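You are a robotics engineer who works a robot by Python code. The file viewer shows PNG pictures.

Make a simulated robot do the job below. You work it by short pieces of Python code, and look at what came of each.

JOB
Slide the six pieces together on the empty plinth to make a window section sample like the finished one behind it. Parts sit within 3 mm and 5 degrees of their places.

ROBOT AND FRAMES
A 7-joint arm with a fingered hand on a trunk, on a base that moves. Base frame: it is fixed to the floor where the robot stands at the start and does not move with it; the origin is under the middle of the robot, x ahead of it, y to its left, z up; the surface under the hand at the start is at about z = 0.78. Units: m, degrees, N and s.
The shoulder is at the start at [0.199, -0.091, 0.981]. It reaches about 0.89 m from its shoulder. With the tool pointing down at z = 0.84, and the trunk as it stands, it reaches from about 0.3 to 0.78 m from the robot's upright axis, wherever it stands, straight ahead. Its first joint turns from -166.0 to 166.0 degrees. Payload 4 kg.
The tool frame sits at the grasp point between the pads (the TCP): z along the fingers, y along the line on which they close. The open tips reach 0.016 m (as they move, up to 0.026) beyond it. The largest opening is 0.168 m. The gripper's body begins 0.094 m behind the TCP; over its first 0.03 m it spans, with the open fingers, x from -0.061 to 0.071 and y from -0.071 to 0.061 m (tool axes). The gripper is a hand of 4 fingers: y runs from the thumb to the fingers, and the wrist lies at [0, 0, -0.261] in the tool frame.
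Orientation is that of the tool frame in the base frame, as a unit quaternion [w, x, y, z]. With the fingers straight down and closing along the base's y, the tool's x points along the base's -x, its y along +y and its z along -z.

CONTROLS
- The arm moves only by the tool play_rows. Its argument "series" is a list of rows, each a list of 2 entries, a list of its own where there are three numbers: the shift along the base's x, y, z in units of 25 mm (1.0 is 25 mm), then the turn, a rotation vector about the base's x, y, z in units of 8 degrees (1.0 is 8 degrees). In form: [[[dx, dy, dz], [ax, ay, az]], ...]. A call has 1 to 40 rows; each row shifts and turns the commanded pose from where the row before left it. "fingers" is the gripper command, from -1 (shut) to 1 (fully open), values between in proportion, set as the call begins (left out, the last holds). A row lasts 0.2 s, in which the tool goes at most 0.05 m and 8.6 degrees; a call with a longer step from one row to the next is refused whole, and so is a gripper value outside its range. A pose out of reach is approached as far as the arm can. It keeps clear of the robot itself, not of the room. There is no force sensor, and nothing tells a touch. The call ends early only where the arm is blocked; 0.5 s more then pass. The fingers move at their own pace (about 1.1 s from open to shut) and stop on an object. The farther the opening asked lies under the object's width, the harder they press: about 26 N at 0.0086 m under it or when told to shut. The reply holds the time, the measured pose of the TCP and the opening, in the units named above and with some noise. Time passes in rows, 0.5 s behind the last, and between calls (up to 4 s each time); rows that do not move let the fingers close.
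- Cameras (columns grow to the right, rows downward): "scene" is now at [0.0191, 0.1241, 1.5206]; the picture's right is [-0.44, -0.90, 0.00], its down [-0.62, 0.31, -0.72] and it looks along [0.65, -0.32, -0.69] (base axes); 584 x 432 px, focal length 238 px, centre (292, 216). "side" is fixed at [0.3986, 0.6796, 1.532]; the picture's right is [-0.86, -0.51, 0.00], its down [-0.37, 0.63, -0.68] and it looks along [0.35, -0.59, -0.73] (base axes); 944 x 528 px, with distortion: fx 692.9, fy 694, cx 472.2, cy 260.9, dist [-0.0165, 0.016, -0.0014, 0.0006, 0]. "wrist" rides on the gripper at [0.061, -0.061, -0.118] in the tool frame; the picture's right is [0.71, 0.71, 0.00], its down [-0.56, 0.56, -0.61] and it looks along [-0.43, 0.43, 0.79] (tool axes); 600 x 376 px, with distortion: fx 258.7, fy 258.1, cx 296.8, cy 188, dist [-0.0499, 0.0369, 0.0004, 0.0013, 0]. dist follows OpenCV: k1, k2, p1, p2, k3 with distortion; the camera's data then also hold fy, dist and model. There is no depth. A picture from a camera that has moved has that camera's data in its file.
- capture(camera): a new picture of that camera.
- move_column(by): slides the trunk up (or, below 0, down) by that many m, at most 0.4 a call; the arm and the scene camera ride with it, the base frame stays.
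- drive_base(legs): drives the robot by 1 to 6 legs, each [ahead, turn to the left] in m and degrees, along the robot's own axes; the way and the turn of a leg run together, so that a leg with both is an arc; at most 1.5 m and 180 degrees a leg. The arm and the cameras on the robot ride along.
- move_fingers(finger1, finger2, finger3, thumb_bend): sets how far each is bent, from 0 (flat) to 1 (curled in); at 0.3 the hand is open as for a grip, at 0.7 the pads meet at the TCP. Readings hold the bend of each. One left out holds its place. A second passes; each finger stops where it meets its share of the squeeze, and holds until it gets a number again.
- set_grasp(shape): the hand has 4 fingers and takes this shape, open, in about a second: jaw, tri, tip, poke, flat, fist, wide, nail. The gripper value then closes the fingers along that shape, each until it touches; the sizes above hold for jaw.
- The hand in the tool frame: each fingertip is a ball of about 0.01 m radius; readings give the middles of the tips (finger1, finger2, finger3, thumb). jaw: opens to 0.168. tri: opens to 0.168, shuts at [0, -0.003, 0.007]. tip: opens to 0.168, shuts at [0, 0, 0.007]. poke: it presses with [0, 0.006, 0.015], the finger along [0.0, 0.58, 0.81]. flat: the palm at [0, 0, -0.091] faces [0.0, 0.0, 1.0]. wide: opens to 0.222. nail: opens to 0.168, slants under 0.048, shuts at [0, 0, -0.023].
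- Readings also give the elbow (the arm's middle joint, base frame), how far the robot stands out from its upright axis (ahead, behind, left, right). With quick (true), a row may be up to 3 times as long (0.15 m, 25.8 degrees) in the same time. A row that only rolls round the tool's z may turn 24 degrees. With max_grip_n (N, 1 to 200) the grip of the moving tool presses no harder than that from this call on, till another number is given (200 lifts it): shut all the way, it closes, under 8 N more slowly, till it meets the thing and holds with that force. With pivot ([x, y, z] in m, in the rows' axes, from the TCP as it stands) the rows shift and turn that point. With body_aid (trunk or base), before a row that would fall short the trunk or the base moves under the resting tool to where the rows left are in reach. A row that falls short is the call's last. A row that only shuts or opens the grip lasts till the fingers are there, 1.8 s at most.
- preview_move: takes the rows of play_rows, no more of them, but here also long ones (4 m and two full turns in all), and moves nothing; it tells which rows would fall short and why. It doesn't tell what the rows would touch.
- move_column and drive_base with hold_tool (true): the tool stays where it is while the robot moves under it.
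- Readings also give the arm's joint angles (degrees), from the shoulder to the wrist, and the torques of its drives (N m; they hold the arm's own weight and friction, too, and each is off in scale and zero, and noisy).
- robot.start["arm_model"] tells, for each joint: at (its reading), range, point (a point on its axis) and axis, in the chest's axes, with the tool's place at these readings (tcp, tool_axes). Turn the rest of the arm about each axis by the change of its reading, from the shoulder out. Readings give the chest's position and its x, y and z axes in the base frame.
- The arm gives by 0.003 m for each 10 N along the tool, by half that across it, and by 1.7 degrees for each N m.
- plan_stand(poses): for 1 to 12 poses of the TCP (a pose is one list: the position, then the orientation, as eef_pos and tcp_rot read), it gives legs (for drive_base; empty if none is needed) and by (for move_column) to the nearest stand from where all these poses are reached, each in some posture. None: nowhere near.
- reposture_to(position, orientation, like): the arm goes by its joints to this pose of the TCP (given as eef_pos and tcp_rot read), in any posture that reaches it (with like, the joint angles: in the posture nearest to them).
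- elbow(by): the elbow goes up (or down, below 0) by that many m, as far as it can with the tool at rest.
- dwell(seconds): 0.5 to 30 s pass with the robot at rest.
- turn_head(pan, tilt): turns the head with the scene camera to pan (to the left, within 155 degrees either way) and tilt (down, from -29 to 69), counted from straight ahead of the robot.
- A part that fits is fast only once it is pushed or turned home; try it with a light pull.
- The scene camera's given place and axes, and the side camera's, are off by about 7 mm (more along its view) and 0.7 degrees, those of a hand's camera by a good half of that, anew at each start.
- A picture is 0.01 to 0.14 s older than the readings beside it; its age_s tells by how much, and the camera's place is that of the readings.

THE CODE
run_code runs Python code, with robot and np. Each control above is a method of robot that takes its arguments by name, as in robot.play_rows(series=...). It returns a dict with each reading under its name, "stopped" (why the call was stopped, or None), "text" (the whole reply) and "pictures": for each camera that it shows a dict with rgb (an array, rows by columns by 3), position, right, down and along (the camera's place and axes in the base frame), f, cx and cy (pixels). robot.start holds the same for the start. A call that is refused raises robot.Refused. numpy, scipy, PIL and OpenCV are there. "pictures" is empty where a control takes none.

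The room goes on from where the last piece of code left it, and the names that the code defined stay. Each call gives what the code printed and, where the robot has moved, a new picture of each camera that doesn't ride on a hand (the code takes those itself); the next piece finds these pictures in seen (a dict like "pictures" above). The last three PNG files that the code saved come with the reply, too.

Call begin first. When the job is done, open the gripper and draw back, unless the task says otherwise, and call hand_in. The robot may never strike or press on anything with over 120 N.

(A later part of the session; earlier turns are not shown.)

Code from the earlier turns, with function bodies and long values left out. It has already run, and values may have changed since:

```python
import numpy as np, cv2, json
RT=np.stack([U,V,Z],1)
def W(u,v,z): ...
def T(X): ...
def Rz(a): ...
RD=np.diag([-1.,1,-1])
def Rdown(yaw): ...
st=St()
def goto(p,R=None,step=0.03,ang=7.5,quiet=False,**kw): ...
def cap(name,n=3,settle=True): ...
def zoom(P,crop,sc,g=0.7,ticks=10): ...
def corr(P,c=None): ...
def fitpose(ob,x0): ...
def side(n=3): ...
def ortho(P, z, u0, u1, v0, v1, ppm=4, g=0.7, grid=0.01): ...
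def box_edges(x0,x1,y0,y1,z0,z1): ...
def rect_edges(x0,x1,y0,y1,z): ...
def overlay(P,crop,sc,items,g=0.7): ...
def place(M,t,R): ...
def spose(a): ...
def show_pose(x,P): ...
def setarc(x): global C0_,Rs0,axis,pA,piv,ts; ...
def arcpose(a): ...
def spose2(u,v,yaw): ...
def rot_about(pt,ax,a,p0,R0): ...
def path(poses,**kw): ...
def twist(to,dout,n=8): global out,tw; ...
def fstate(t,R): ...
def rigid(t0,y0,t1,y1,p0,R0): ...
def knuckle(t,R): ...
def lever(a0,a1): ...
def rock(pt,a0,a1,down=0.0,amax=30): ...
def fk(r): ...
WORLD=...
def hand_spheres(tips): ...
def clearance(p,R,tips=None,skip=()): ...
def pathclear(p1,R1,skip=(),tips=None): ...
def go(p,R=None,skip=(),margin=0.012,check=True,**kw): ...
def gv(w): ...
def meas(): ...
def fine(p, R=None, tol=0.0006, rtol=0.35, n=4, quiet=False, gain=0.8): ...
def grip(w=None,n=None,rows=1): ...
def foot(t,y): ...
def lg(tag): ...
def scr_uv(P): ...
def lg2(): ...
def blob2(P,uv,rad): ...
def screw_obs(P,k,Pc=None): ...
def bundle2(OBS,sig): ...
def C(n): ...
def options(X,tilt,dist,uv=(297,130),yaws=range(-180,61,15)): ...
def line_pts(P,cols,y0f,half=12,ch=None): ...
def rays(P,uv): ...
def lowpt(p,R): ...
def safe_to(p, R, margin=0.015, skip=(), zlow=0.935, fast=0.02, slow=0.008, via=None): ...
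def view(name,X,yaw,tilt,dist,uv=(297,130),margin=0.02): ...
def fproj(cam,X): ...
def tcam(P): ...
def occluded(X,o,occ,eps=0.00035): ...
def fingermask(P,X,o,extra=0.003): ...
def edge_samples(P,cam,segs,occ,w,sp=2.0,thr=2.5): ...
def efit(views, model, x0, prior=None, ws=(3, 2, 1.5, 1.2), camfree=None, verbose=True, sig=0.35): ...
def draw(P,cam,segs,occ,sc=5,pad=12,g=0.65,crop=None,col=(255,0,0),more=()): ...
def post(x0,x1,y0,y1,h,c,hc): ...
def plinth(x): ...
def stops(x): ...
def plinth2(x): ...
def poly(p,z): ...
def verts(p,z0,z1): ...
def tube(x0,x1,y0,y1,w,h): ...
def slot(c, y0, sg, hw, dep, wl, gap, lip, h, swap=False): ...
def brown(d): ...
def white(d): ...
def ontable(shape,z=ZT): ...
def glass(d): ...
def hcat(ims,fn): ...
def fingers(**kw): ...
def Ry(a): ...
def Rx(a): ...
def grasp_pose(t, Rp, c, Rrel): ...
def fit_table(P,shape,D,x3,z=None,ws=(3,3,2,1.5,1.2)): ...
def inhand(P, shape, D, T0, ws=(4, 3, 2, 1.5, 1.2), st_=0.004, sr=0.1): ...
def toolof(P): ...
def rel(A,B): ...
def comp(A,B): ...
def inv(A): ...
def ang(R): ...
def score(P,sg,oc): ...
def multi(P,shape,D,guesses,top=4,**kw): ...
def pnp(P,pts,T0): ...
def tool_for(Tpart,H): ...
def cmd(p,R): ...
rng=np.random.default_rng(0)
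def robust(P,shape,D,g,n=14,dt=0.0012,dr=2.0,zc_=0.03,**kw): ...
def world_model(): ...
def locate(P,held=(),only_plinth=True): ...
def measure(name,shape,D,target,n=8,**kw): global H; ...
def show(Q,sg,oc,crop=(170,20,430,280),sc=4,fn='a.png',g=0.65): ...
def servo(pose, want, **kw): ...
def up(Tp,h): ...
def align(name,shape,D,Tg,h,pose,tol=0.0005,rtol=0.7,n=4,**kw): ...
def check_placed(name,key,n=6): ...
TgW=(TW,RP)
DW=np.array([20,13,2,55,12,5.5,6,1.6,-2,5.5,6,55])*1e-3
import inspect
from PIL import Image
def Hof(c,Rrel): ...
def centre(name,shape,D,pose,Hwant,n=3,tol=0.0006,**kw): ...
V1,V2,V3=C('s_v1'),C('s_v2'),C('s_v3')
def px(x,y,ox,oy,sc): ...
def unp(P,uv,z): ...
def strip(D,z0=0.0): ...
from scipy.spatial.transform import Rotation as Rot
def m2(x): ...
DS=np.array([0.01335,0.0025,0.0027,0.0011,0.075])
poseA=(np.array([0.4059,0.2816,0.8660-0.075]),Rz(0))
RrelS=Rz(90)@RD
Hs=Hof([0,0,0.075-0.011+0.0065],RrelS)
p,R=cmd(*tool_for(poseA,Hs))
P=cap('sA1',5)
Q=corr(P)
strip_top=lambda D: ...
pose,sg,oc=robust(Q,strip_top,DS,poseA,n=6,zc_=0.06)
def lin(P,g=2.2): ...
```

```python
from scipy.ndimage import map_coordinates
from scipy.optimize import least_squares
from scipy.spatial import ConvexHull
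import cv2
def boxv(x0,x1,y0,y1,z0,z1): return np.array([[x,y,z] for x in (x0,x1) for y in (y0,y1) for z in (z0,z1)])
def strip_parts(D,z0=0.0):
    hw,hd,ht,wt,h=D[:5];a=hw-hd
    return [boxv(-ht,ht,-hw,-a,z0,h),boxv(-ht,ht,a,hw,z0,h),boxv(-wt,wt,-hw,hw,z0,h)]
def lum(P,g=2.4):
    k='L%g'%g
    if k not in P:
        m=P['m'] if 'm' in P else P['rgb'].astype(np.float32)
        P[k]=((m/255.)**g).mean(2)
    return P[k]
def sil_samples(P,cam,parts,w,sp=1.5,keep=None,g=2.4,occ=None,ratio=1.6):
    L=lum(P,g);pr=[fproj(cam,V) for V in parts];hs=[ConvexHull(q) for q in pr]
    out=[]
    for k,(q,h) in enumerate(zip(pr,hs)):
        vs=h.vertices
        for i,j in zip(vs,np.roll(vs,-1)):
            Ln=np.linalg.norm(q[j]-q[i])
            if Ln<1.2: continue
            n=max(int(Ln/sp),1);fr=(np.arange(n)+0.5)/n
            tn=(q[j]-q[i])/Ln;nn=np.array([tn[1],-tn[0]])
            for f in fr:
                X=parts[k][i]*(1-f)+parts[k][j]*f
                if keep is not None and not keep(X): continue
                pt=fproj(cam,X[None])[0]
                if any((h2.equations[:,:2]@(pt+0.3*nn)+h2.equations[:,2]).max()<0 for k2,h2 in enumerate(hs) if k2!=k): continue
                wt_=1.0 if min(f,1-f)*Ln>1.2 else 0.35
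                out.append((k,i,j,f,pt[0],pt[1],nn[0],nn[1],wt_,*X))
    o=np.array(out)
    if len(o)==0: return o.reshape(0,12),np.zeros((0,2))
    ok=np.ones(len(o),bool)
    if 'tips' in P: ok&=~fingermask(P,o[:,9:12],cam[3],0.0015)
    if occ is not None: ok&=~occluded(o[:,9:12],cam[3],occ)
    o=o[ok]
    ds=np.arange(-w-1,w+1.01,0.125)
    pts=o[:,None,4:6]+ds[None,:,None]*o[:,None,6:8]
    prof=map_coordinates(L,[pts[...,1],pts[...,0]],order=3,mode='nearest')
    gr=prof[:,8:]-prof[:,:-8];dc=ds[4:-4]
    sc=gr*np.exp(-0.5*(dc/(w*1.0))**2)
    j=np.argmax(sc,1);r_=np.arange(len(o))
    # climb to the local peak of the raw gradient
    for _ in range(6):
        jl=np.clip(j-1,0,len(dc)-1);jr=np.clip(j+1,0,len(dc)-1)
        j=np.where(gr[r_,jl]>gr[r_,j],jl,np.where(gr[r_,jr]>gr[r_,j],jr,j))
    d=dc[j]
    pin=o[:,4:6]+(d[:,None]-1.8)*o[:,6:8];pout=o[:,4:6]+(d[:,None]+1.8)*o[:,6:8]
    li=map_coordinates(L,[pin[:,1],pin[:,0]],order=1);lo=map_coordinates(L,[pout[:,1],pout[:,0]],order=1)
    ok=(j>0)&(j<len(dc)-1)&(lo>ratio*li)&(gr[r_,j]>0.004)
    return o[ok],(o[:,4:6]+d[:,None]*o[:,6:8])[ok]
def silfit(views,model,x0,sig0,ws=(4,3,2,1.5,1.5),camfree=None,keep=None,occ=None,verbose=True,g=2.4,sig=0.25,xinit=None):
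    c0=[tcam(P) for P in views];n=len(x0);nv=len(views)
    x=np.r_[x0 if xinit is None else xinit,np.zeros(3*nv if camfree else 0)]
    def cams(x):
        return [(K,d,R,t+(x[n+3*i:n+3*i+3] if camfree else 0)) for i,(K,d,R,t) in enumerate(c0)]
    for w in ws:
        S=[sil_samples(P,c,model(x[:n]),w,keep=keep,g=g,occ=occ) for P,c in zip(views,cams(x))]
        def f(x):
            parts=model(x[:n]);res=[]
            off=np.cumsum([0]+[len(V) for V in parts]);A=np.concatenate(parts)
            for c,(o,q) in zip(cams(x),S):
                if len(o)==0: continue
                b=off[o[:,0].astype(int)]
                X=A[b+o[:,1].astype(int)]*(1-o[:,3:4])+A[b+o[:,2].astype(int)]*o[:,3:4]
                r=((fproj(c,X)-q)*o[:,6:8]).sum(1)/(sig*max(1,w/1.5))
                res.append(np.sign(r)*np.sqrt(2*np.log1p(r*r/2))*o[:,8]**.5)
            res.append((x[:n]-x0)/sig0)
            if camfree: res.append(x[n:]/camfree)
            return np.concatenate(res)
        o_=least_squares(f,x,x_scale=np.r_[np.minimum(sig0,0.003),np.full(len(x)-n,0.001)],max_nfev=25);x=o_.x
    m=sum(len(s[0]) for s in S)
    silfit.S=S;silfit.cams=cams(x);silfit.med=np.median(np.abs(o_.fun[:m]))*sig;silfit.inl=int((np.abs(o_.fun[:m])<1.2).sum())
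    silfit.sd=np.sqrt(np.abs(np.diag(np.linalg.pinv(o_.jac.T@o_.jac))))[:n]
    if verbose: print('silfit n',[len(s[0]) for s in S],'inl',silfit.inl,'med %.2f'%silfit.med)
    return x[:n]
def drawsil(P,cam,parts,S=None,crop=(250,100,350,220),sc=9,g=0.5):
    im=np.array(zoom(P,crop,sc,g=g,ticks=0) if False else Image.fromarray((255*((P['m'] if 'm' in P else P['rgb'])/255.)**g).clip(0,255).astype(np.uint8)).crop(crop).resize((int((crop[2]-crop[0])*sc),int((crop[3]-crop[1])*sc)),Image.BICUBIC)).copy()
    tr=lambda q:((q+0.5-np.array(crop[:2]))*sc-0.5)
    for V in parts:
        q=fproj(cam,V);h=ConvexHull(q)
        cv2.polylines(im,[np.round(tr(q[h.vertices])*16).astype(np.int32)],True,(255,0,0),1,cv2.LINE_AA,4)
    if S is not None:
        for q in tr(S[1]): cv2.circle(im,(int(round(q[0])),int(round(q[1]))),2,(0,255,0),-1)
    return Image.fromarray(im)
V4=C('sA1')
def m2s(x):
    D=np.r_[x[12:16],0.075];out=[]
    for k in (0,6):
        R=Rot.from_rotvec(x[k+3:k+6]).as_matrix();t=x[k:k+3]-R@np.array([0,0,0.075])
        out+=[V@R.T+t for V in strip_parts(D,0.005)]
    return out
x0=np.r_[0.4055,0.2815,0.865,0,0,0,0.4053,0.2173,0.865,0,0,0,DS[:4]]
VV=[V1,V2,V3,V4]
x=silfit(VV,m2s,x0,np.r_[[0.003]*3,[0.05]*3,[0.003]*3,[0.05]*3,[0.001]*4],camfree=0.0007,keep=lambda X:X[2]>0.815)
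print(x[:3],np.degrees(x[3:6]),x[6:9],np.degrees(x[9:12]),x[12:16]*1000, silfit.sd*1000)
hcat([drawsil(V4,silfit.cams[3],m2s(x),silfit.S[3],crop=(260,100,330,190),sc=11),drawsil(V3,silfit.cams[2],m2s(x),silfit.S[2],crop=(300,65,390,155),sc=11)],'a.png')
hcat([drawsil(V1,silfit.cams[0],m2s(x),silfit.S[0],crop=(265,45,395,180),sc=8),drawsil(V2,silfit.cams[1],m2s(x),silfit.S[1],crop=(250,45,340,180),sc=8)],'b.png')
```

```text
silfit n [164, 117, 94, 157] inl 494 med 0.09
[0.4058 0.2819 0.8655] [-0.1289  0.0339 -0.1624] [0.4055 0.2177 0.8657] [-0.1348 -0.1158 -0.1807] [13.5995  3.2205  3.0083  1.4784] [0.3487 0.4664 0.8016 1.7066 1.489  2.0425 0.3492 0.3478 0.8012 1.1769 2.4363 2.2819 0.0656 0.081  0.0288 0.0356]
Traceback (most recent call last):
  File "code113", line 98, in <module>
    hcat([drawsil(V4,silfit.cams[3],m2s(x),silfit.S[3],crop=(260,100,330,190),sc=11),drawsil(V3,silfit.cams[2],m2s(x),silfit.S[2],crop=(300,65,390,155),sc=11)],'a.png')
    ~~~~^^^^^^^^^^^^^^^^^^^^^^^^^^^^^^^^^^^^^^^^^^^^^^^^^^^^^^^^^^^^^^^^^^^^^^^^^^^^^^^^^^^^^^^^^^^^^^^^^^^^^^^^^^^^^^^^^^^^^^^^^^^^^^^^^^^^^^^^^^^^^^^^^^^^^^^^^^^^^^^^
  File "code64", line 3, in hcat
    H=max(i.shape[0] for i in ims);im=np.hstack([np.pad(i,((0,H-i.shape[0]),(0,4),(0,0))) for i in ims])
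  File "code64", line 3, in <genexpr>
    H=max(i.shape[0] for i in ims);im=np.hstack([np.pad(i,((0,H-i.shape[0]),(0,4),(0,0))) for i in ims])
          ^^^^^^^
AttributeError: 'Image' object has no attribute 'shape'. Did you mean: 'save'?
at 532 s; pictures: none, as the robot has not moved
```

```python
_ds=drawsil
def drawsil(*a,**k): return np.array(_ds(*a,**k))
hcat([drawsil(V4,silfit.cams[3],m2s(x),silfit.S[3],crop=(260,100,330,190),sc=11),drawsil(V3,silfit.cams[2],m2s(x),silfit.S[2],crop=(300,65,390,155),sc=11)],'a.png')
hcat([drawsil(V1,silfit.cams[0],m2s(x),silfit.S[0],crop=(265,45,395,180),sc=8),drawsil(V2,silfit.cams[1],m2s(x),silfit.S[1],crop=(250,45,340,180),sc=8)],'b.png')
print([np.round((c[3]-tcam(P)[3])*1000,1) for c,P in zip(silfit.cams,VV)])
```

```text
[array([0.6, 1.1, 0.4]), array([-0.7, -0.9,  0.9]), array([ 0.4, -0.5, -1.7]), array([-0.3,  0.3,  0.3])]
at 532 s; pictures: a.png, b.png
```

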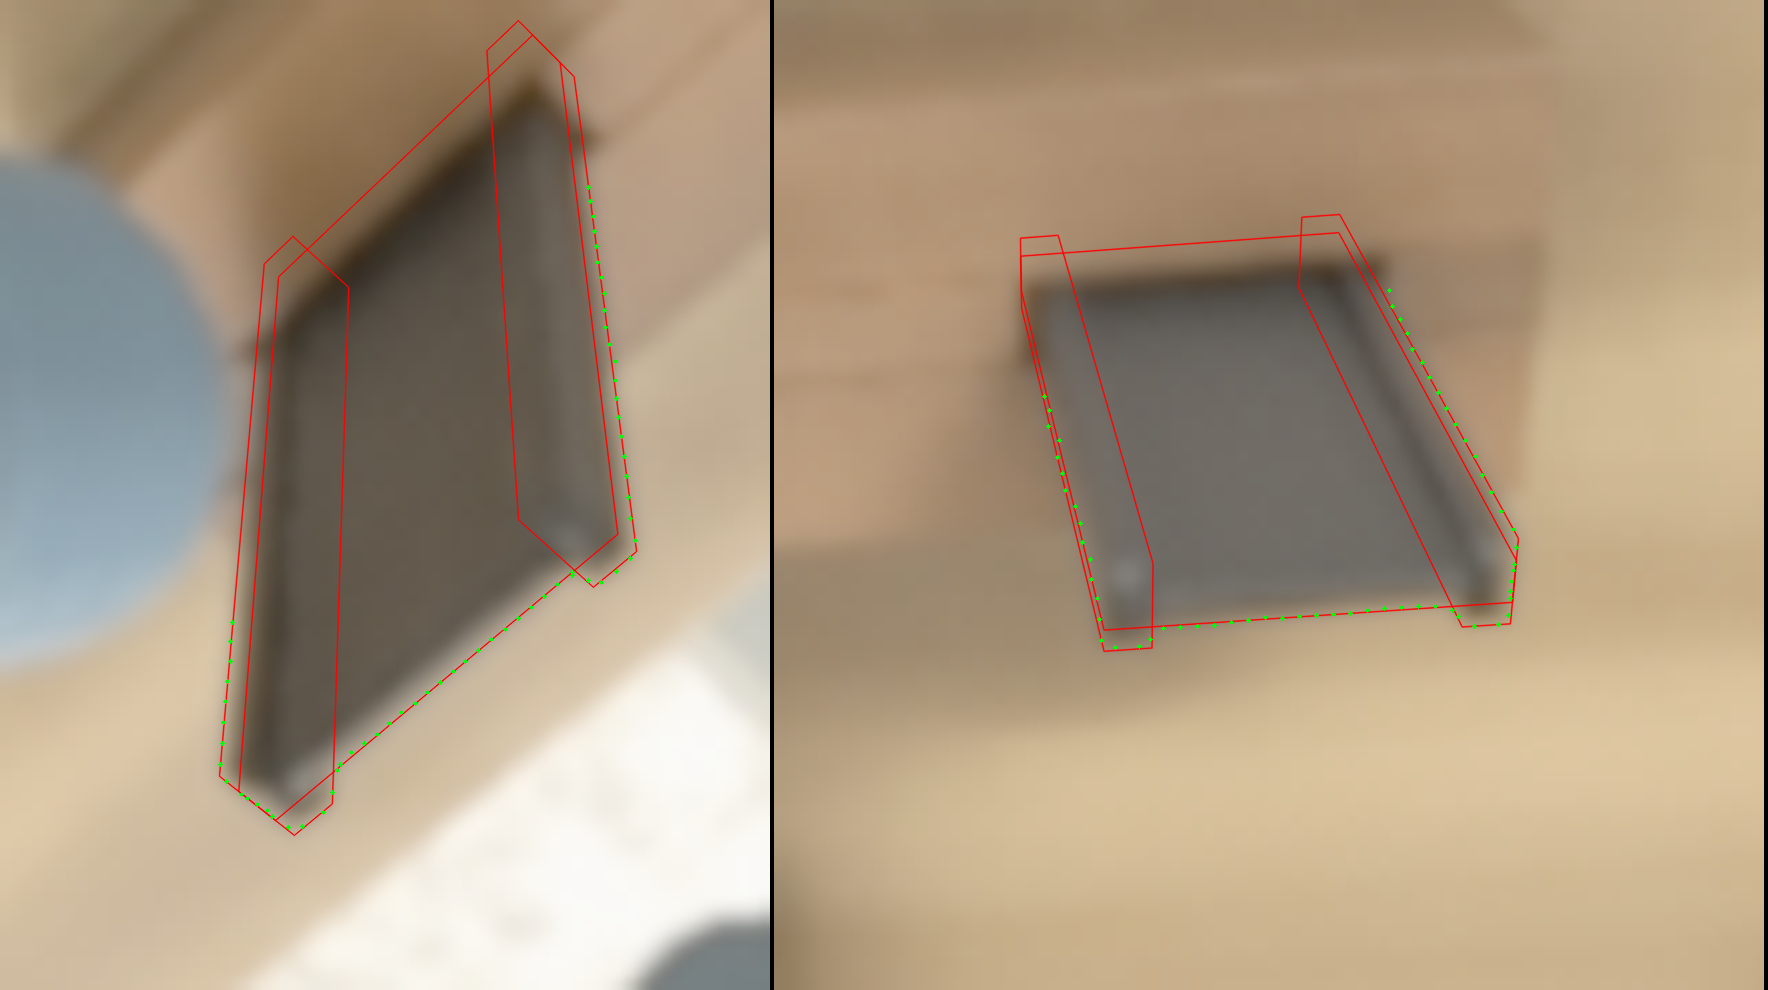

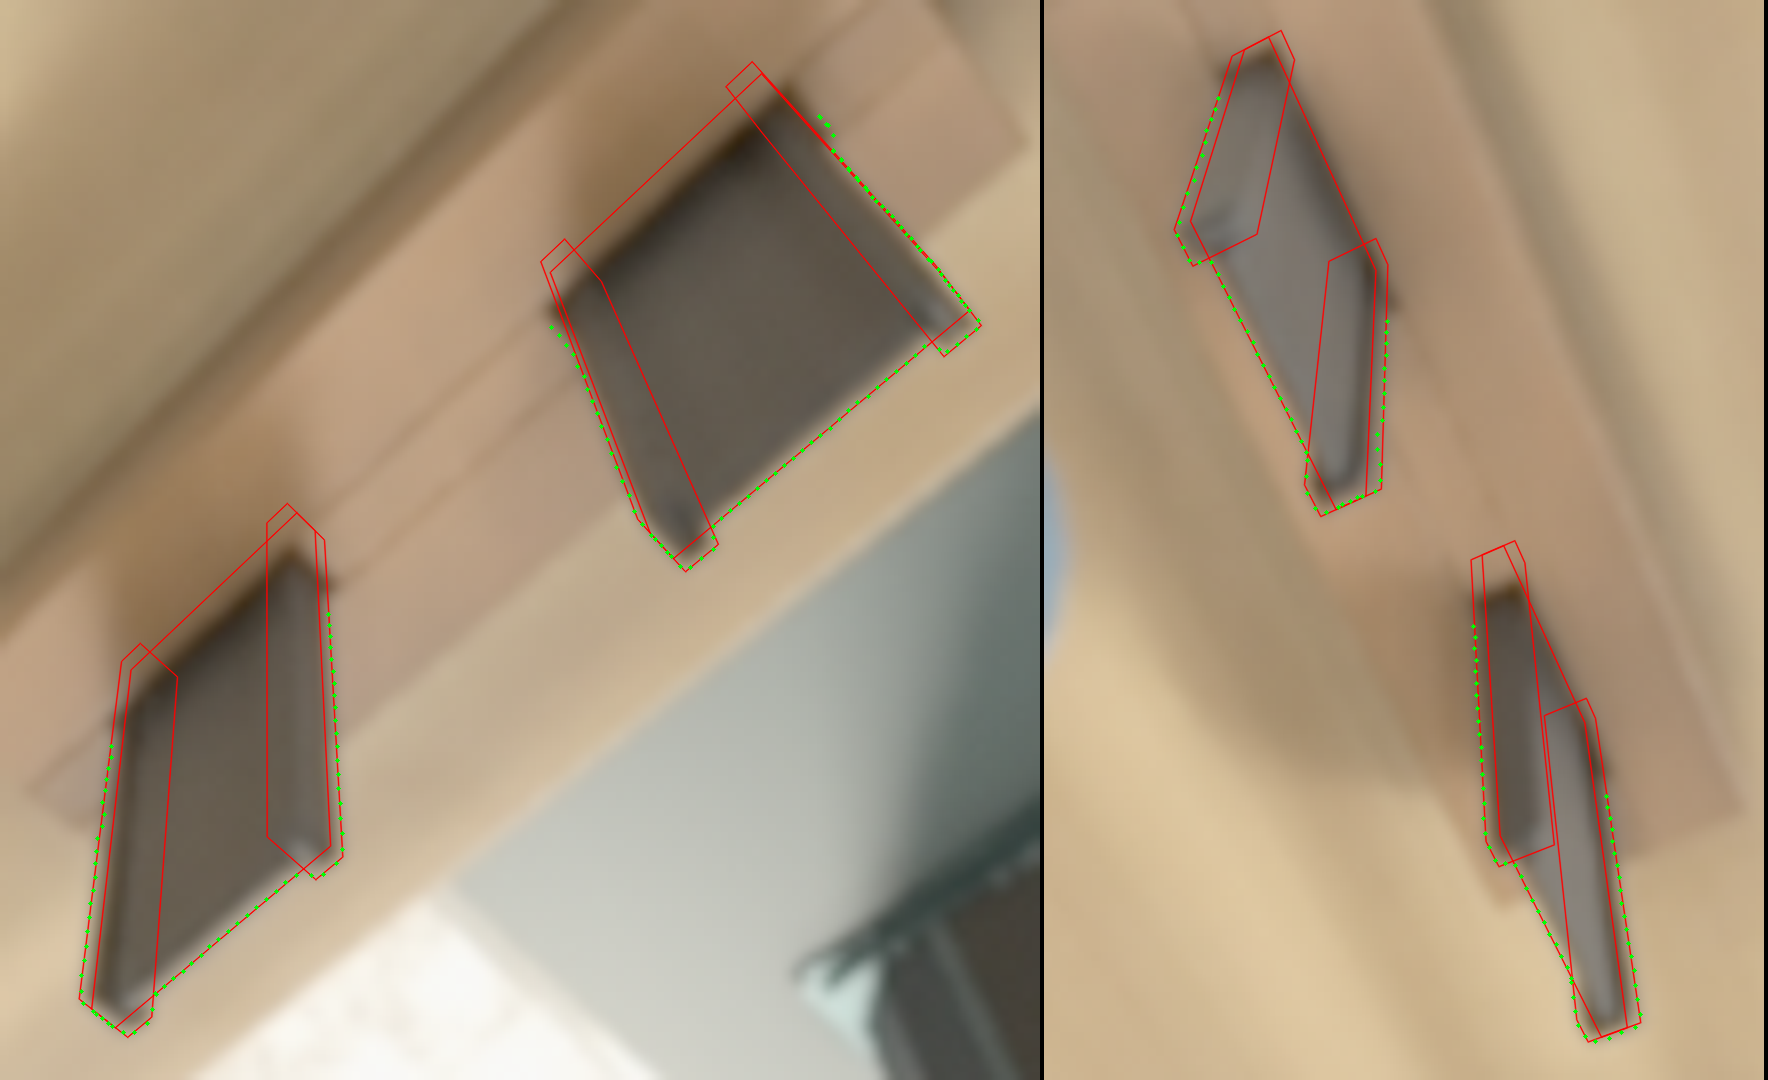

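```python
DS=np.r_[x[12:16],0.075]
xs=x.copy()
def posed(parts,pose): return [V@pose[1].T+pose[0] for V in parts]
def sfit(views,parts,pose,c,st_=(0.002,)*3,sr=(0.05,)*3,keep=None,n=1,**kw):
    # 6-DOF about the point c of the part
    c=np.array(c,float);C0=pose[0]+pose[1]@c
    def ps(x):
        R=pose[1]@Rot.from_rotvec(x[3:6]).as_matrix();return (C0+pose[1]@x[:3]-R@c,R)
    best=None;s0=np.r_[st_,sr]
    for i in range(n):
        xi=np.zeros(6) if i==0 else rng.normal(size=6)*np.minimum(s0,np.r_[[0.0012]*3,[0.025]*3])
        x=silfit(views if isinstance(views,list) else [views],lambda x:posed(parts,ps(x)),np.zeros(6),s0,keep=keep,verbose=False,xinit=xi,**kw)
        if best is None or silfit.inl>best[0]: best=(silfit.inl,x,silfit.S,silfit.cams,silfit.med,silfit.sd)
    sfit.S,sfit.cams,sfit.sd=best[2],best[3],best[5]
    print('sfit inl',best[0],'of',[len(s[0]) for s in best[2]],'med %.2f'%best[4])
    return ps(best[1])
SP=strip_parts(DS,0.005)
poseA=(np.array([0.4058,0.2819,0.8655-0.075]),Rz(-0.15))
p,R=cmd(*tool_for(poseA,Hs))
go(p,R,step=0.005,skip=('stripA',),margin=0.008)
for i in range(3):
    P=cap('sA2',5);Q=corr(P);tp=toolof(Q)
    pose=sfit(Q,SP,poseA,(0,0,0.07),st_=(0.0015,0.0015,0.0008),sr=(0.01,0.01,0.01),keep=lambda X:X[2]>0.815,n=3)
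    want=comp(pose,inv(Hs));d=want[0]-tp[0];dR=want[1]@tp[1].T
    print(pose[0],ang(pose[1]),'tool err',np.round(d*1000,1),ang(dR))
    if np.abs(d[:2]).max()<0.0006 and abs(d[2])<0.0012 or i==2: break
    goto(st.p+RT@d,RT@dR@RT.T@st.R,step=0.004)
hcat([drawsil(Q,sfit.cams[0],posed(SP,pose),sfit.S[0],crop=(240,100,360,230),sc=8)],'a.png')
```

```text
t 534.0 uvz [0.4048 0.2815 0.8604] err mm [-0.6  0.5  0. ] rot [-0.   0.4  0.6] w 0.0347 stop None
sfit inl 72 of [74] med 0.10
[0.4059 0.2817 0.7932] [-0.1  -0.07 -0.73] tool err [-2.2  0.9  3.8] [ 0.03 -0.58 -0.42]
 t 535.5 uvz [0.4012 0.2831 0.865 ] err mm [-2.   1.2  0.8] rot [0.2 0.3 1. ] w 0.0347 stop None
sfit inl 78 of [79] med 0.11
[0.4055 0.2821 0.7911] [-0.15  0.16 -0.27] tool err [ 0.2 -0.3 -2.7] [-0.27  0.27 -0.05]
 t 536.6 uvz [0.4025 0.2818 0.8611] err mm [-0.9  0.2 -0.5] rot [-0.   0.3  0.5] w 0.0347 stop None
sfit inl 82 of [84] med 0.12
[0.4051 0.2821 0.7903] [-0.23  0.03 -0.25] tool err [ 0.4 -0.4  0.7] [ 0.05 -0.14  0.57]
at 537 s; pictures: scene, side, a.png
```

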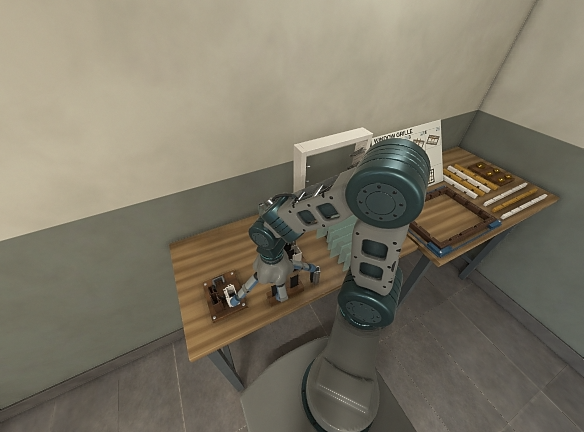

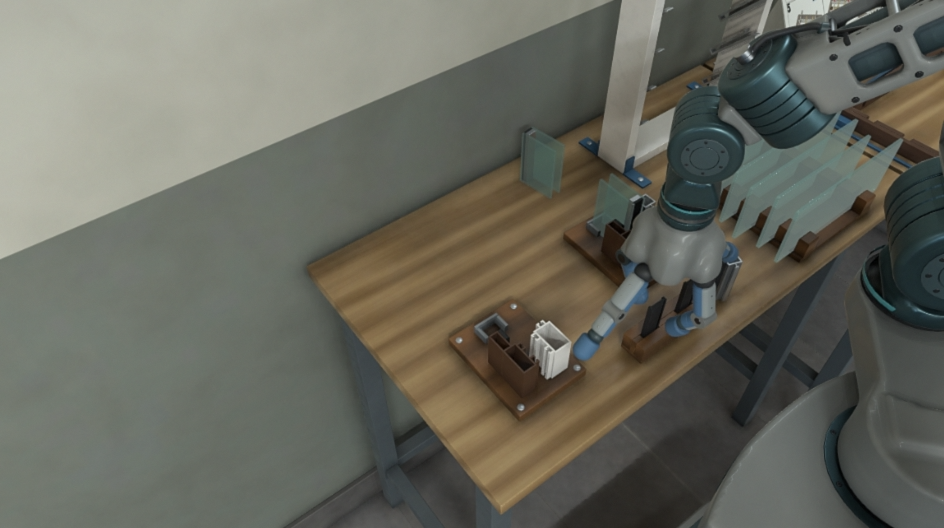

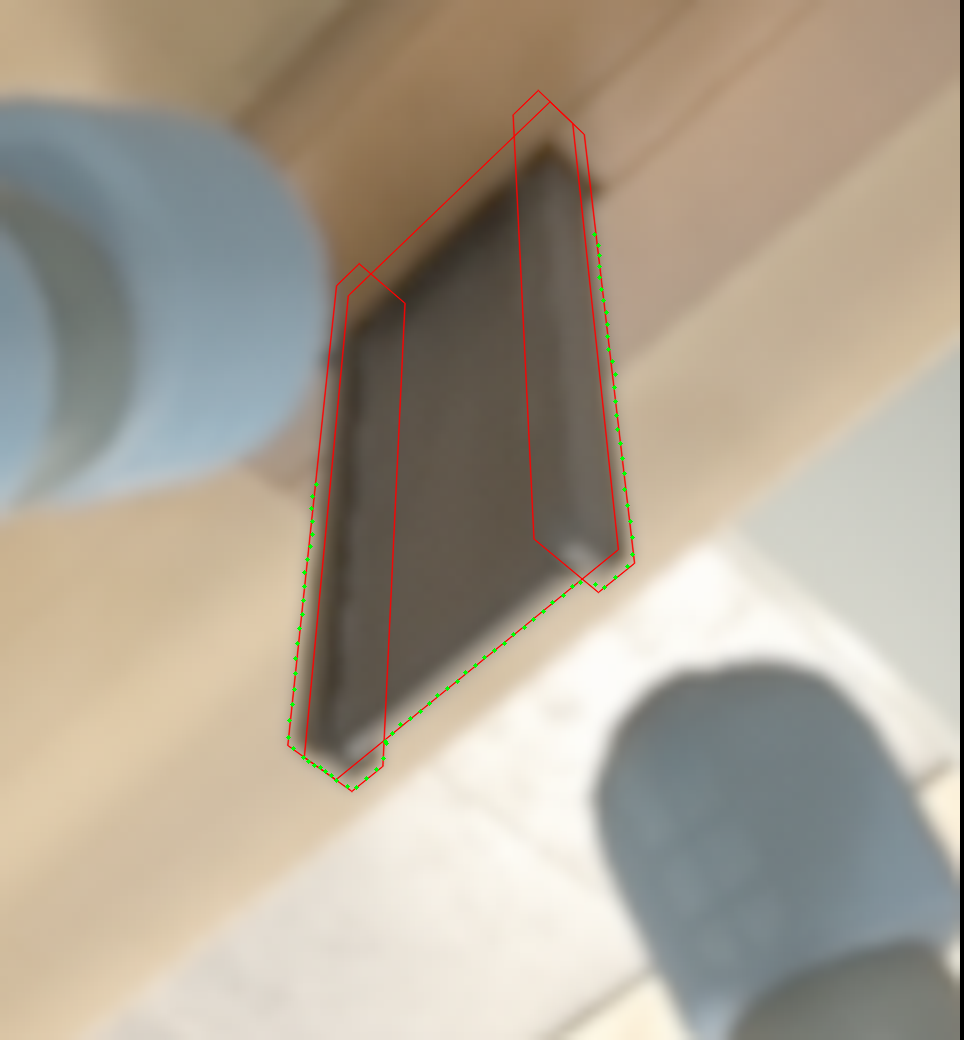

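```python
grip(0.012,12,rows=2)
grip(None,12,rows=4)
P=cap('sA3',5);Q=corr(P);tp=toolof(Q)
pose2=sfit(Q,SP,pose,(0,0,0.064),st_=(0.0015,0.0015,0.0008),sr=(0.05,0.05,0.05),keep=lambda X:X[2]>0.815,n=4)
print(pose2[0],ang(pose2[1]));H=rel(tp,pose2);print(H[0]*1000,ang(Hs[1].T@H[1]),st.r['fingertips'])
hcat([drawsil(Q,sfit.cams[0],posed(SP,pose2),sfit.S[0],crop=(240,100,360,230),sc=8)],'a.png')
```

```text
grip 0.0127 [0.05, 0.67, 0.04, 0.67] [-0.0002, 0.016, 0.0058] [-0.0004, -0.016, 0.0068]
grip 0.0001 [0.18, 0.7, 0.19, 0.7] [-0.0008, 0.0091, 0.006] [-0.0004, -0.0073, 0.0062]
sfit inl 49 of [62] med 0.14
[0.3987 0.2867 0.7919] [3.88 2.78 0.18]
[-4.2022  5.8988 68.2127] [4.13 2.66 1.  ] [[0.1039, 0.0001, 0.0024], [-0.0008, 0.0091, 0.006], [-0.0984, -0.0005, 0.0056], [-0.0004, -0.0073, 0.0062]]
at 541 s; pictures: scene, side, a.png
```

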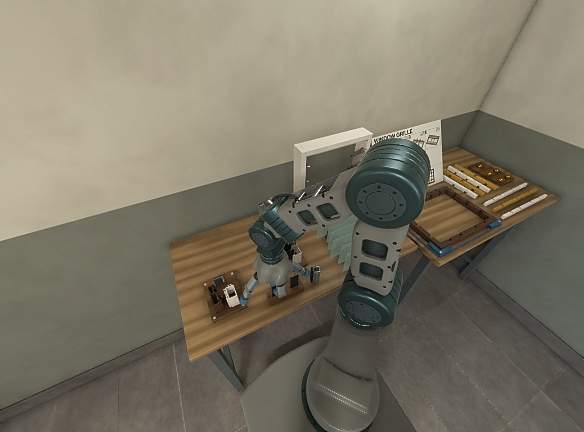

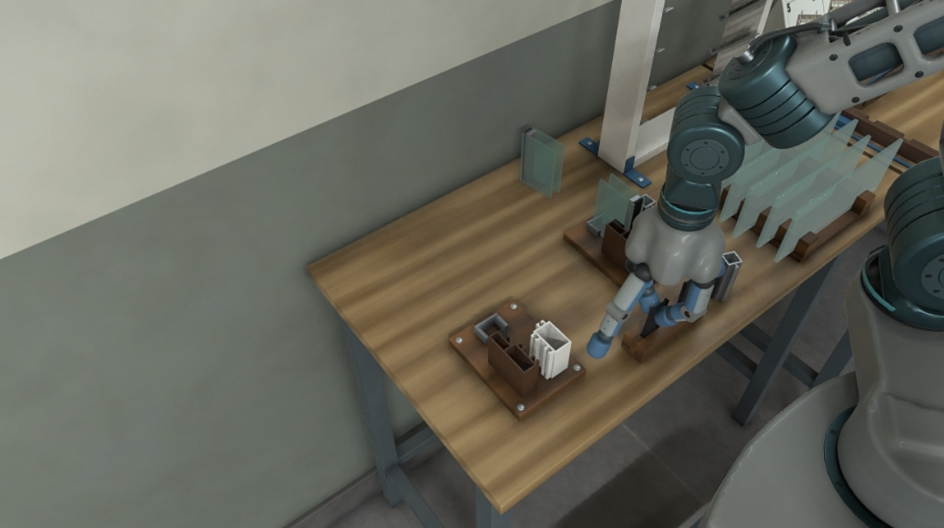

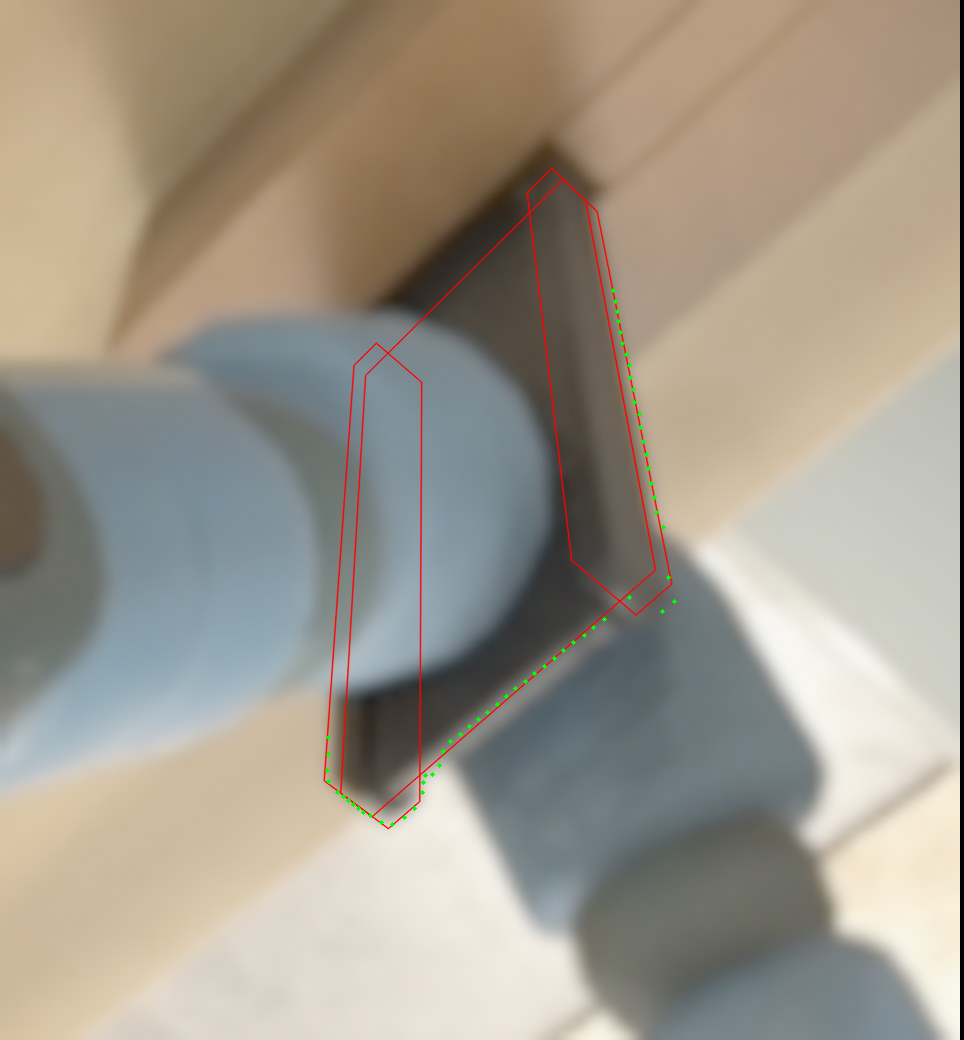

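```python
goto(st.p+RT@np.array([0.003,0,0]),st.R,step=0.002)
Pa=cap('sA4',3)
goto(st.p+np.array([0,0,0.008]),st.R,step=0.002)
Pb=cap('sA5',3)
hcat([zoom(Pa,(240,70,380,230),6.5,g=0.5),zoom(Pb,(240,70,380,230),6.5,g=0.5)],'a.png')
print(st.r['fingertips'])
```

```text
t 541.8 uvz [0.4059 0.2826 0.8598] err mm [-0.5  1.  -1.8] rot [-0.1  0.1  0.5] w 0.0001 stop None
 t 543.7 uvz [0.4051 0.2809 0.8694] err mm [-1.3 -0.8 -0.2] rot [-0.1  0.1  0.5] w 0.0001 stop None
[[0.096, -0.0001, 0.0046], [-0.0008, 0.0091, 0.006], [-0.0972, 0.0004, 0.0052], [-0.0004, -0.0073, 0.0062]]
at 544 s; pictures: scene, side, a.png
```

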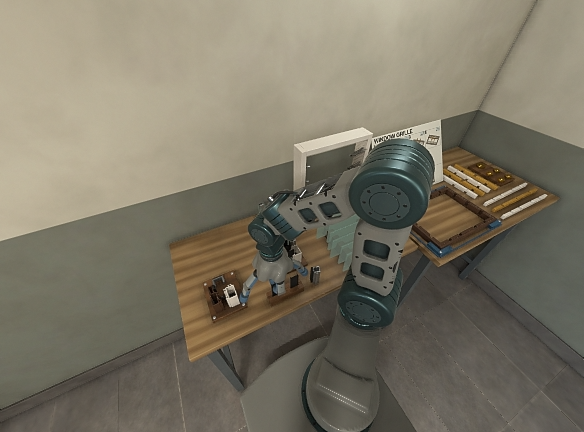

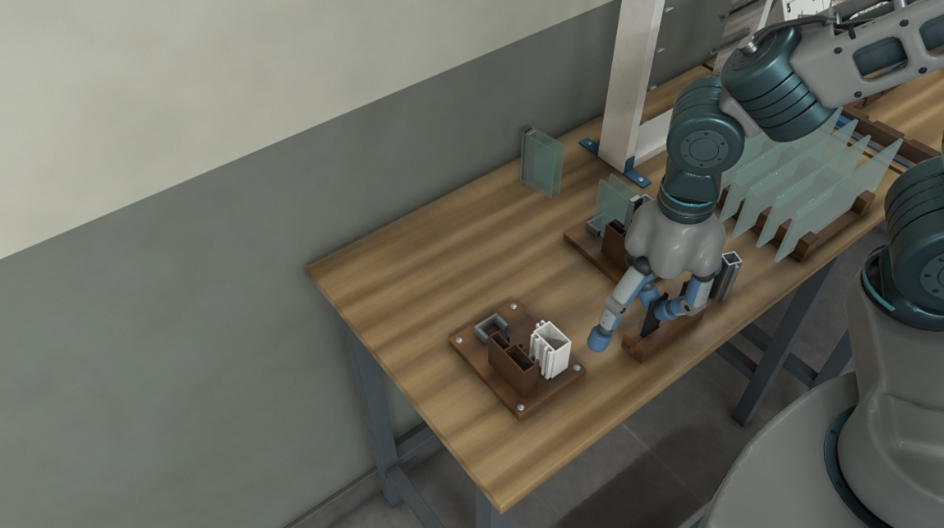

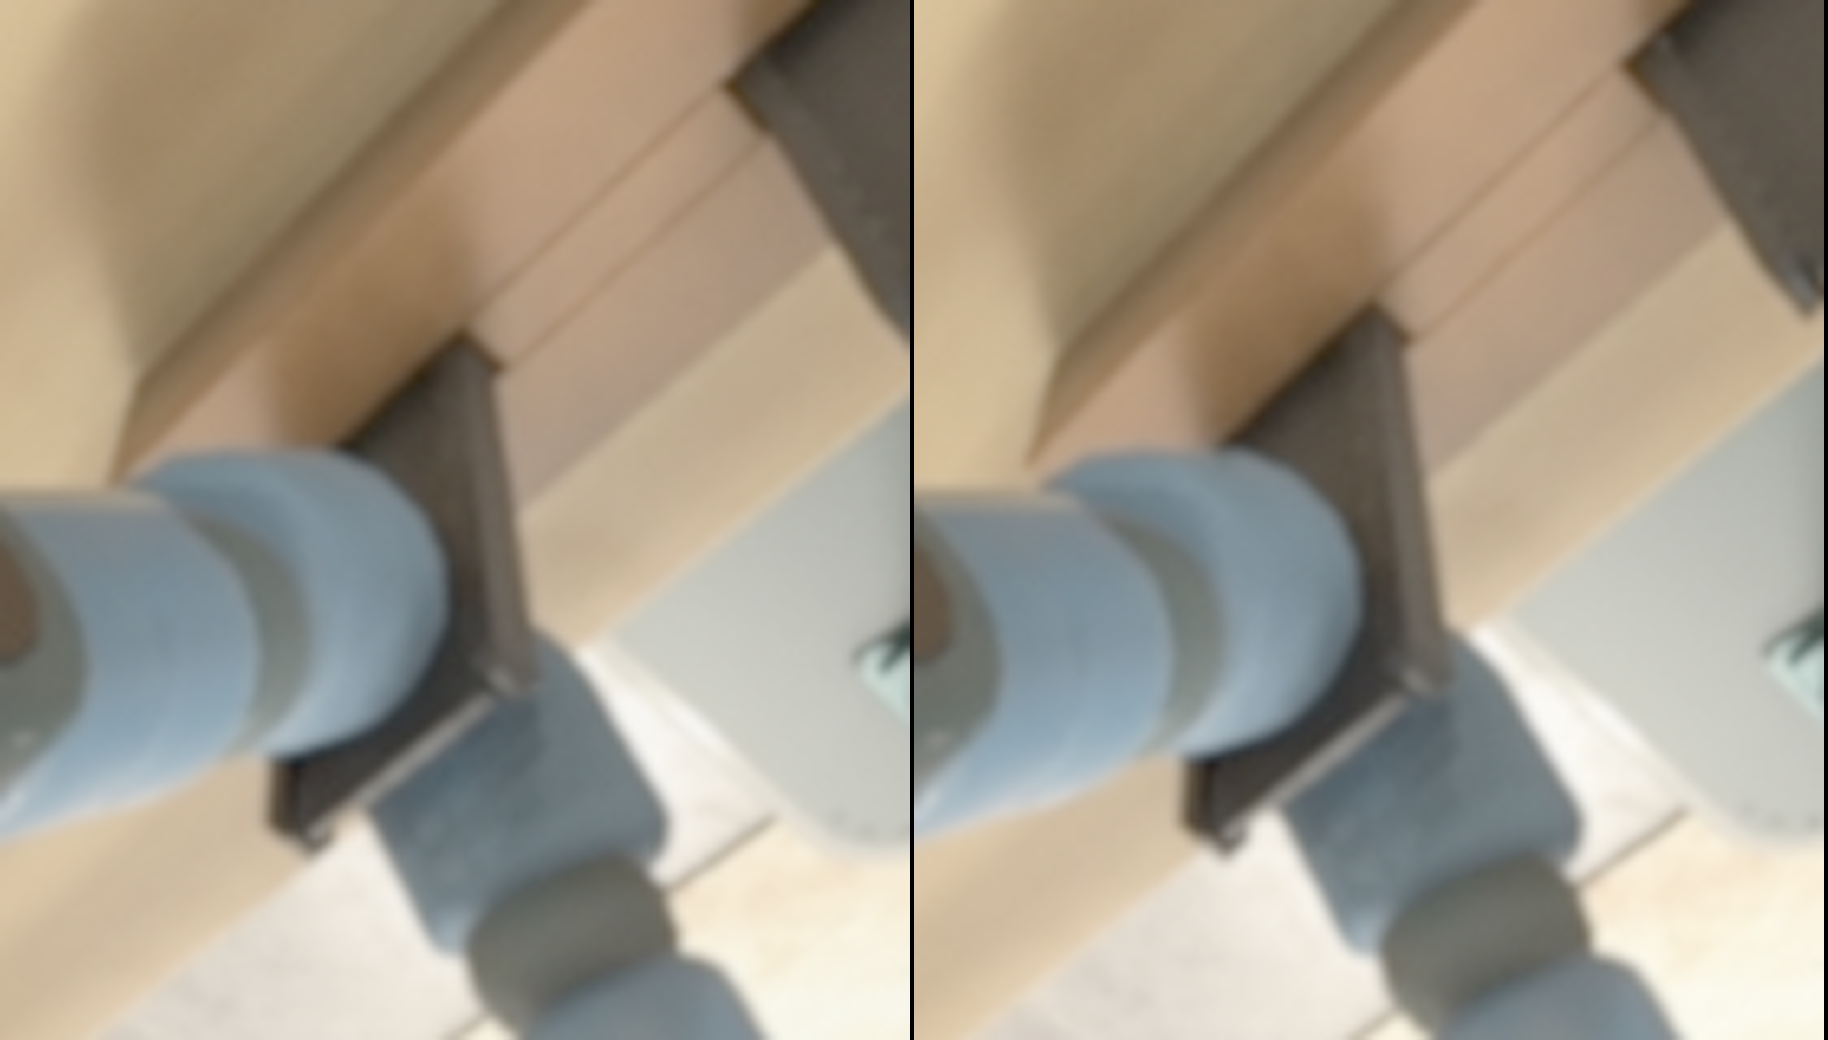

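```python
goto(st.p+np.array([0,0,0.022]),st.R,step=0.003)
goto(st.p+np.array([0,0,0.035]),st.R,step=0.007)
WORLD.pop('stripA')
P=cap('sA6',6)
def scap(n=6):
    ims=[robot.capture(camera='side')['pictures']['side'] for i in range(n)]
    S=side() ; S=dict(S); S['m']=np.mean([i['rgb'].astype(np.float32) for i in ims],0);S['rgb']=S['m'].round().astype(np.uint8)
    for k in list(S):
        if k=='spl' or k.startswith('L'): S.pop(k)
    return S
SA6=scap()
hcat([zoom(P,(250,90,360,230),7.5,g=0.5),zoom(SA6,(625,245,705,335),11,g=0.5)],'a.png')
```

```text
t 546.2 uvz [0.4065 0.2827 0.891 ] err mm [ 0.1  1.1 -0.6] rot [-0.1  0.1  0.5] w 0.0001 stop None
 t 547.7 uvz [0.4058 0.2814 0.9265] err mm [-0.6 -0.3 -0.1] rot [-0.1  0.1  0.5] w 0.0001 stop None
at 548 s; pictures: scene, side, a.png
```

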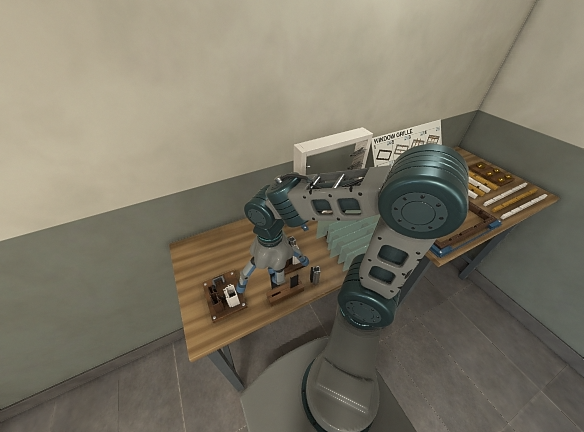

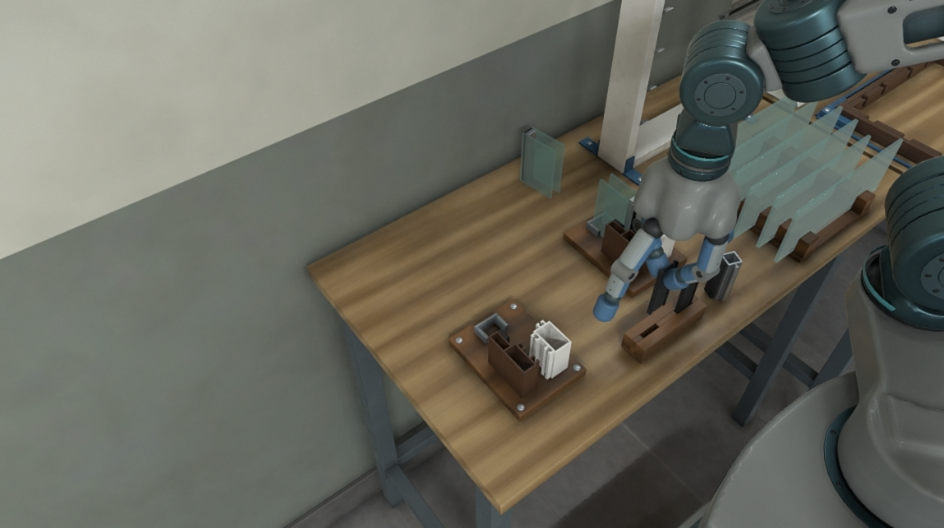

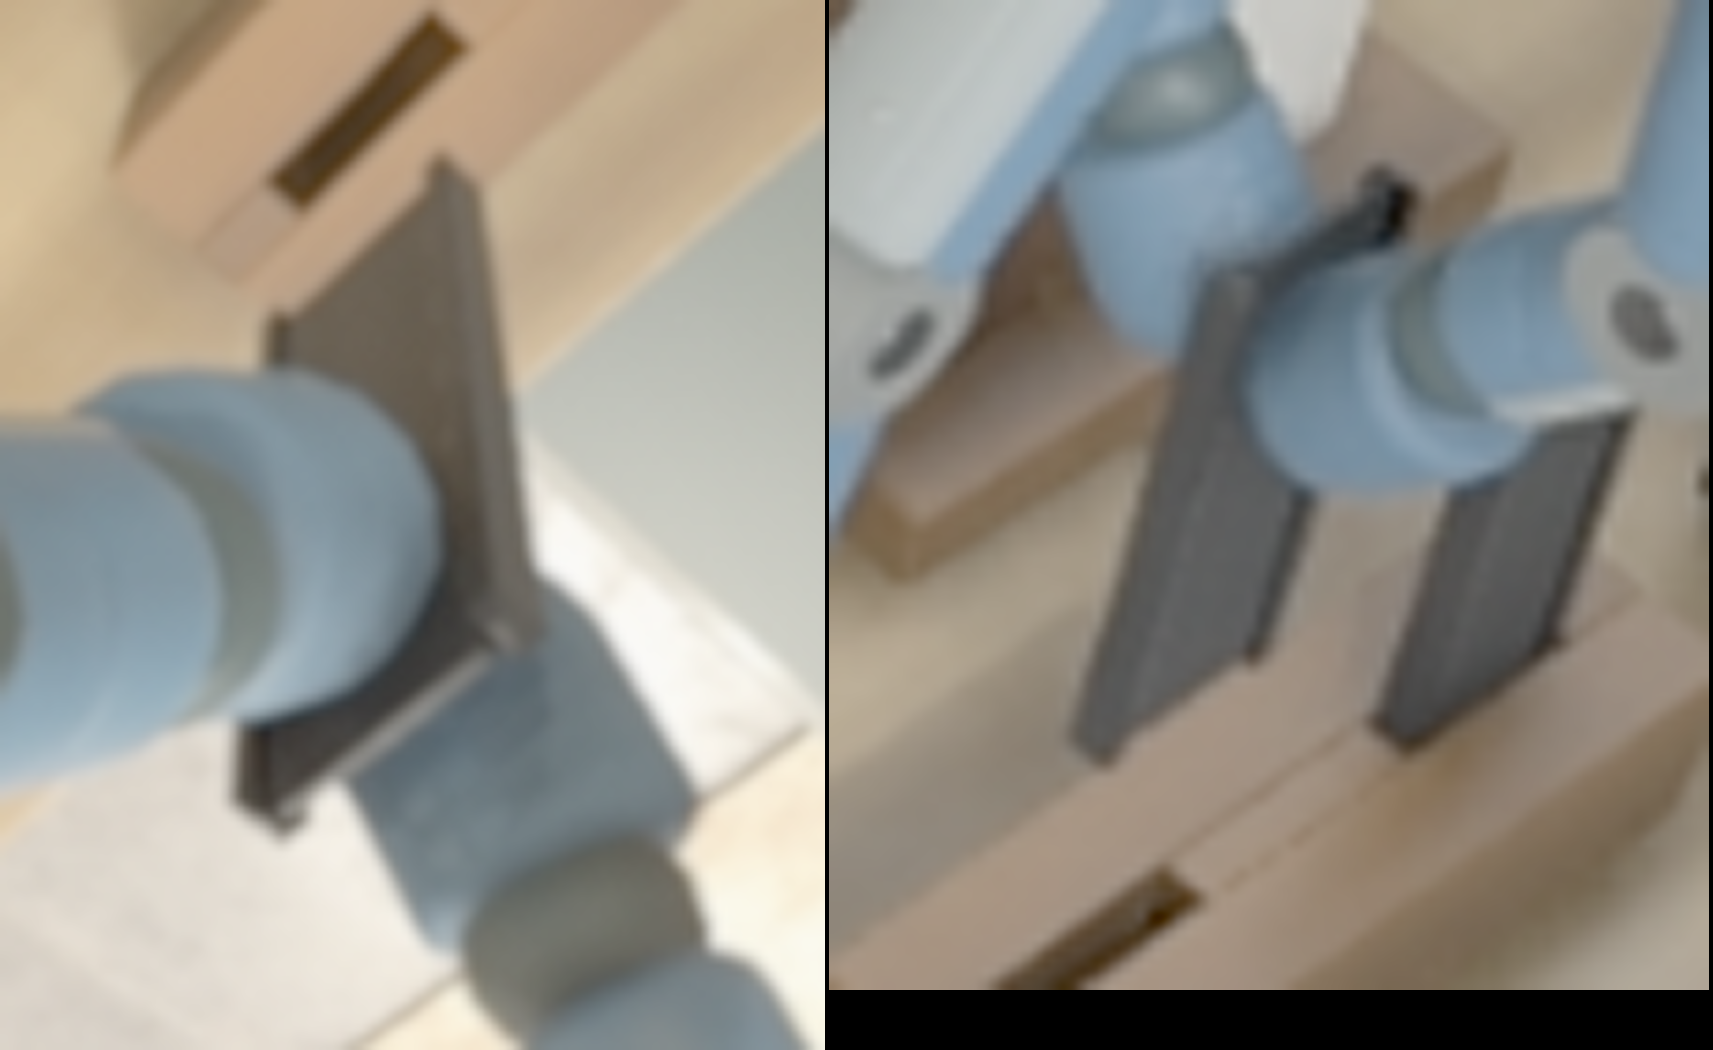

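```python
Q=corr(P);tp=toolof(Q)
SA6['tips']=Q['tips'];SA6['eef']=Q['eef'];SA6['Rt']=Q['Rt']
top0=comp(tp,(np.array([0,0.002,-0.0045]),np.eye(3)))[0]
def mS(x):
    D=np.r_[DS[:4],x[6]];R=Rot.from_rotvec(x[3:6]).as_matrix();t=x[:3]-R@np.array([0,0,x[6]])
    return posed(strip_parts(D),(t,R))
best=None
for k in range(8):
    x0=np.r_[top0,0,0,0,0.076]
    xi=x0+rng.normal(size=7)*np.r_[[0.001]*3,[0.01]*3,0.003]*(k>0)
    x=silfit([Q,SA6],mS,x0,np.r_[[0.003]*3,[0.05]*3,0.01],camfree=0.0007,xinit=xi)
    if best is None or silfit.inl>best[0]: best=(silfit.inl,x,silfit.S,silfit.cams,silfit.sd)
_,x,S,cams,sd=best
print(x[:3],np.degrees(x[3:6]),x[6],sd*1000,rel(tp,(x[:3],np.eye(3)))[0]*1000,[np.round((c[3]-tcam(P_)[3])*1000,1) for c,P_ in zip(cams,[Q,SA6])])
hcat([drawsil(Q,cams[0],mS(x),S[0],crop=(250,90,360,230),sc=7.5),drawsil(SA6,cams[1],mS(x),S[1],crop=(625,245,705,335),sc=11)],'a.png')
```

```text
silfit n [115, 76] inl 162 med 0.12
silfit n [115, 75] inl 161 med 0.12
silfit n [116, 75] inl 166 med 0.11
silfit n [116, 76] inl 165 med 0.12
silfit n [115, 76] inl 162 med 0.12
silfit n [115, 76] inl 162 med 0.12
silfit n [115, 76] inl 162 med 0.12
silfit n [116, 75] inl 164 med 0.12
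[0.4055 0.2793 0.9333] [ 0.4698  0.1687 -0.274 ] 0.07906051366769859 [0.5292 0.569  0.6447 1.5161 1.32   3.5999 0.2479] [ 1.4956  2.1816 -6.6352] [array([-0.6, -0.2, -0.1]), array([ 0.7,  0.2, -0. ])]
at 548 s; pictures: a.png
```

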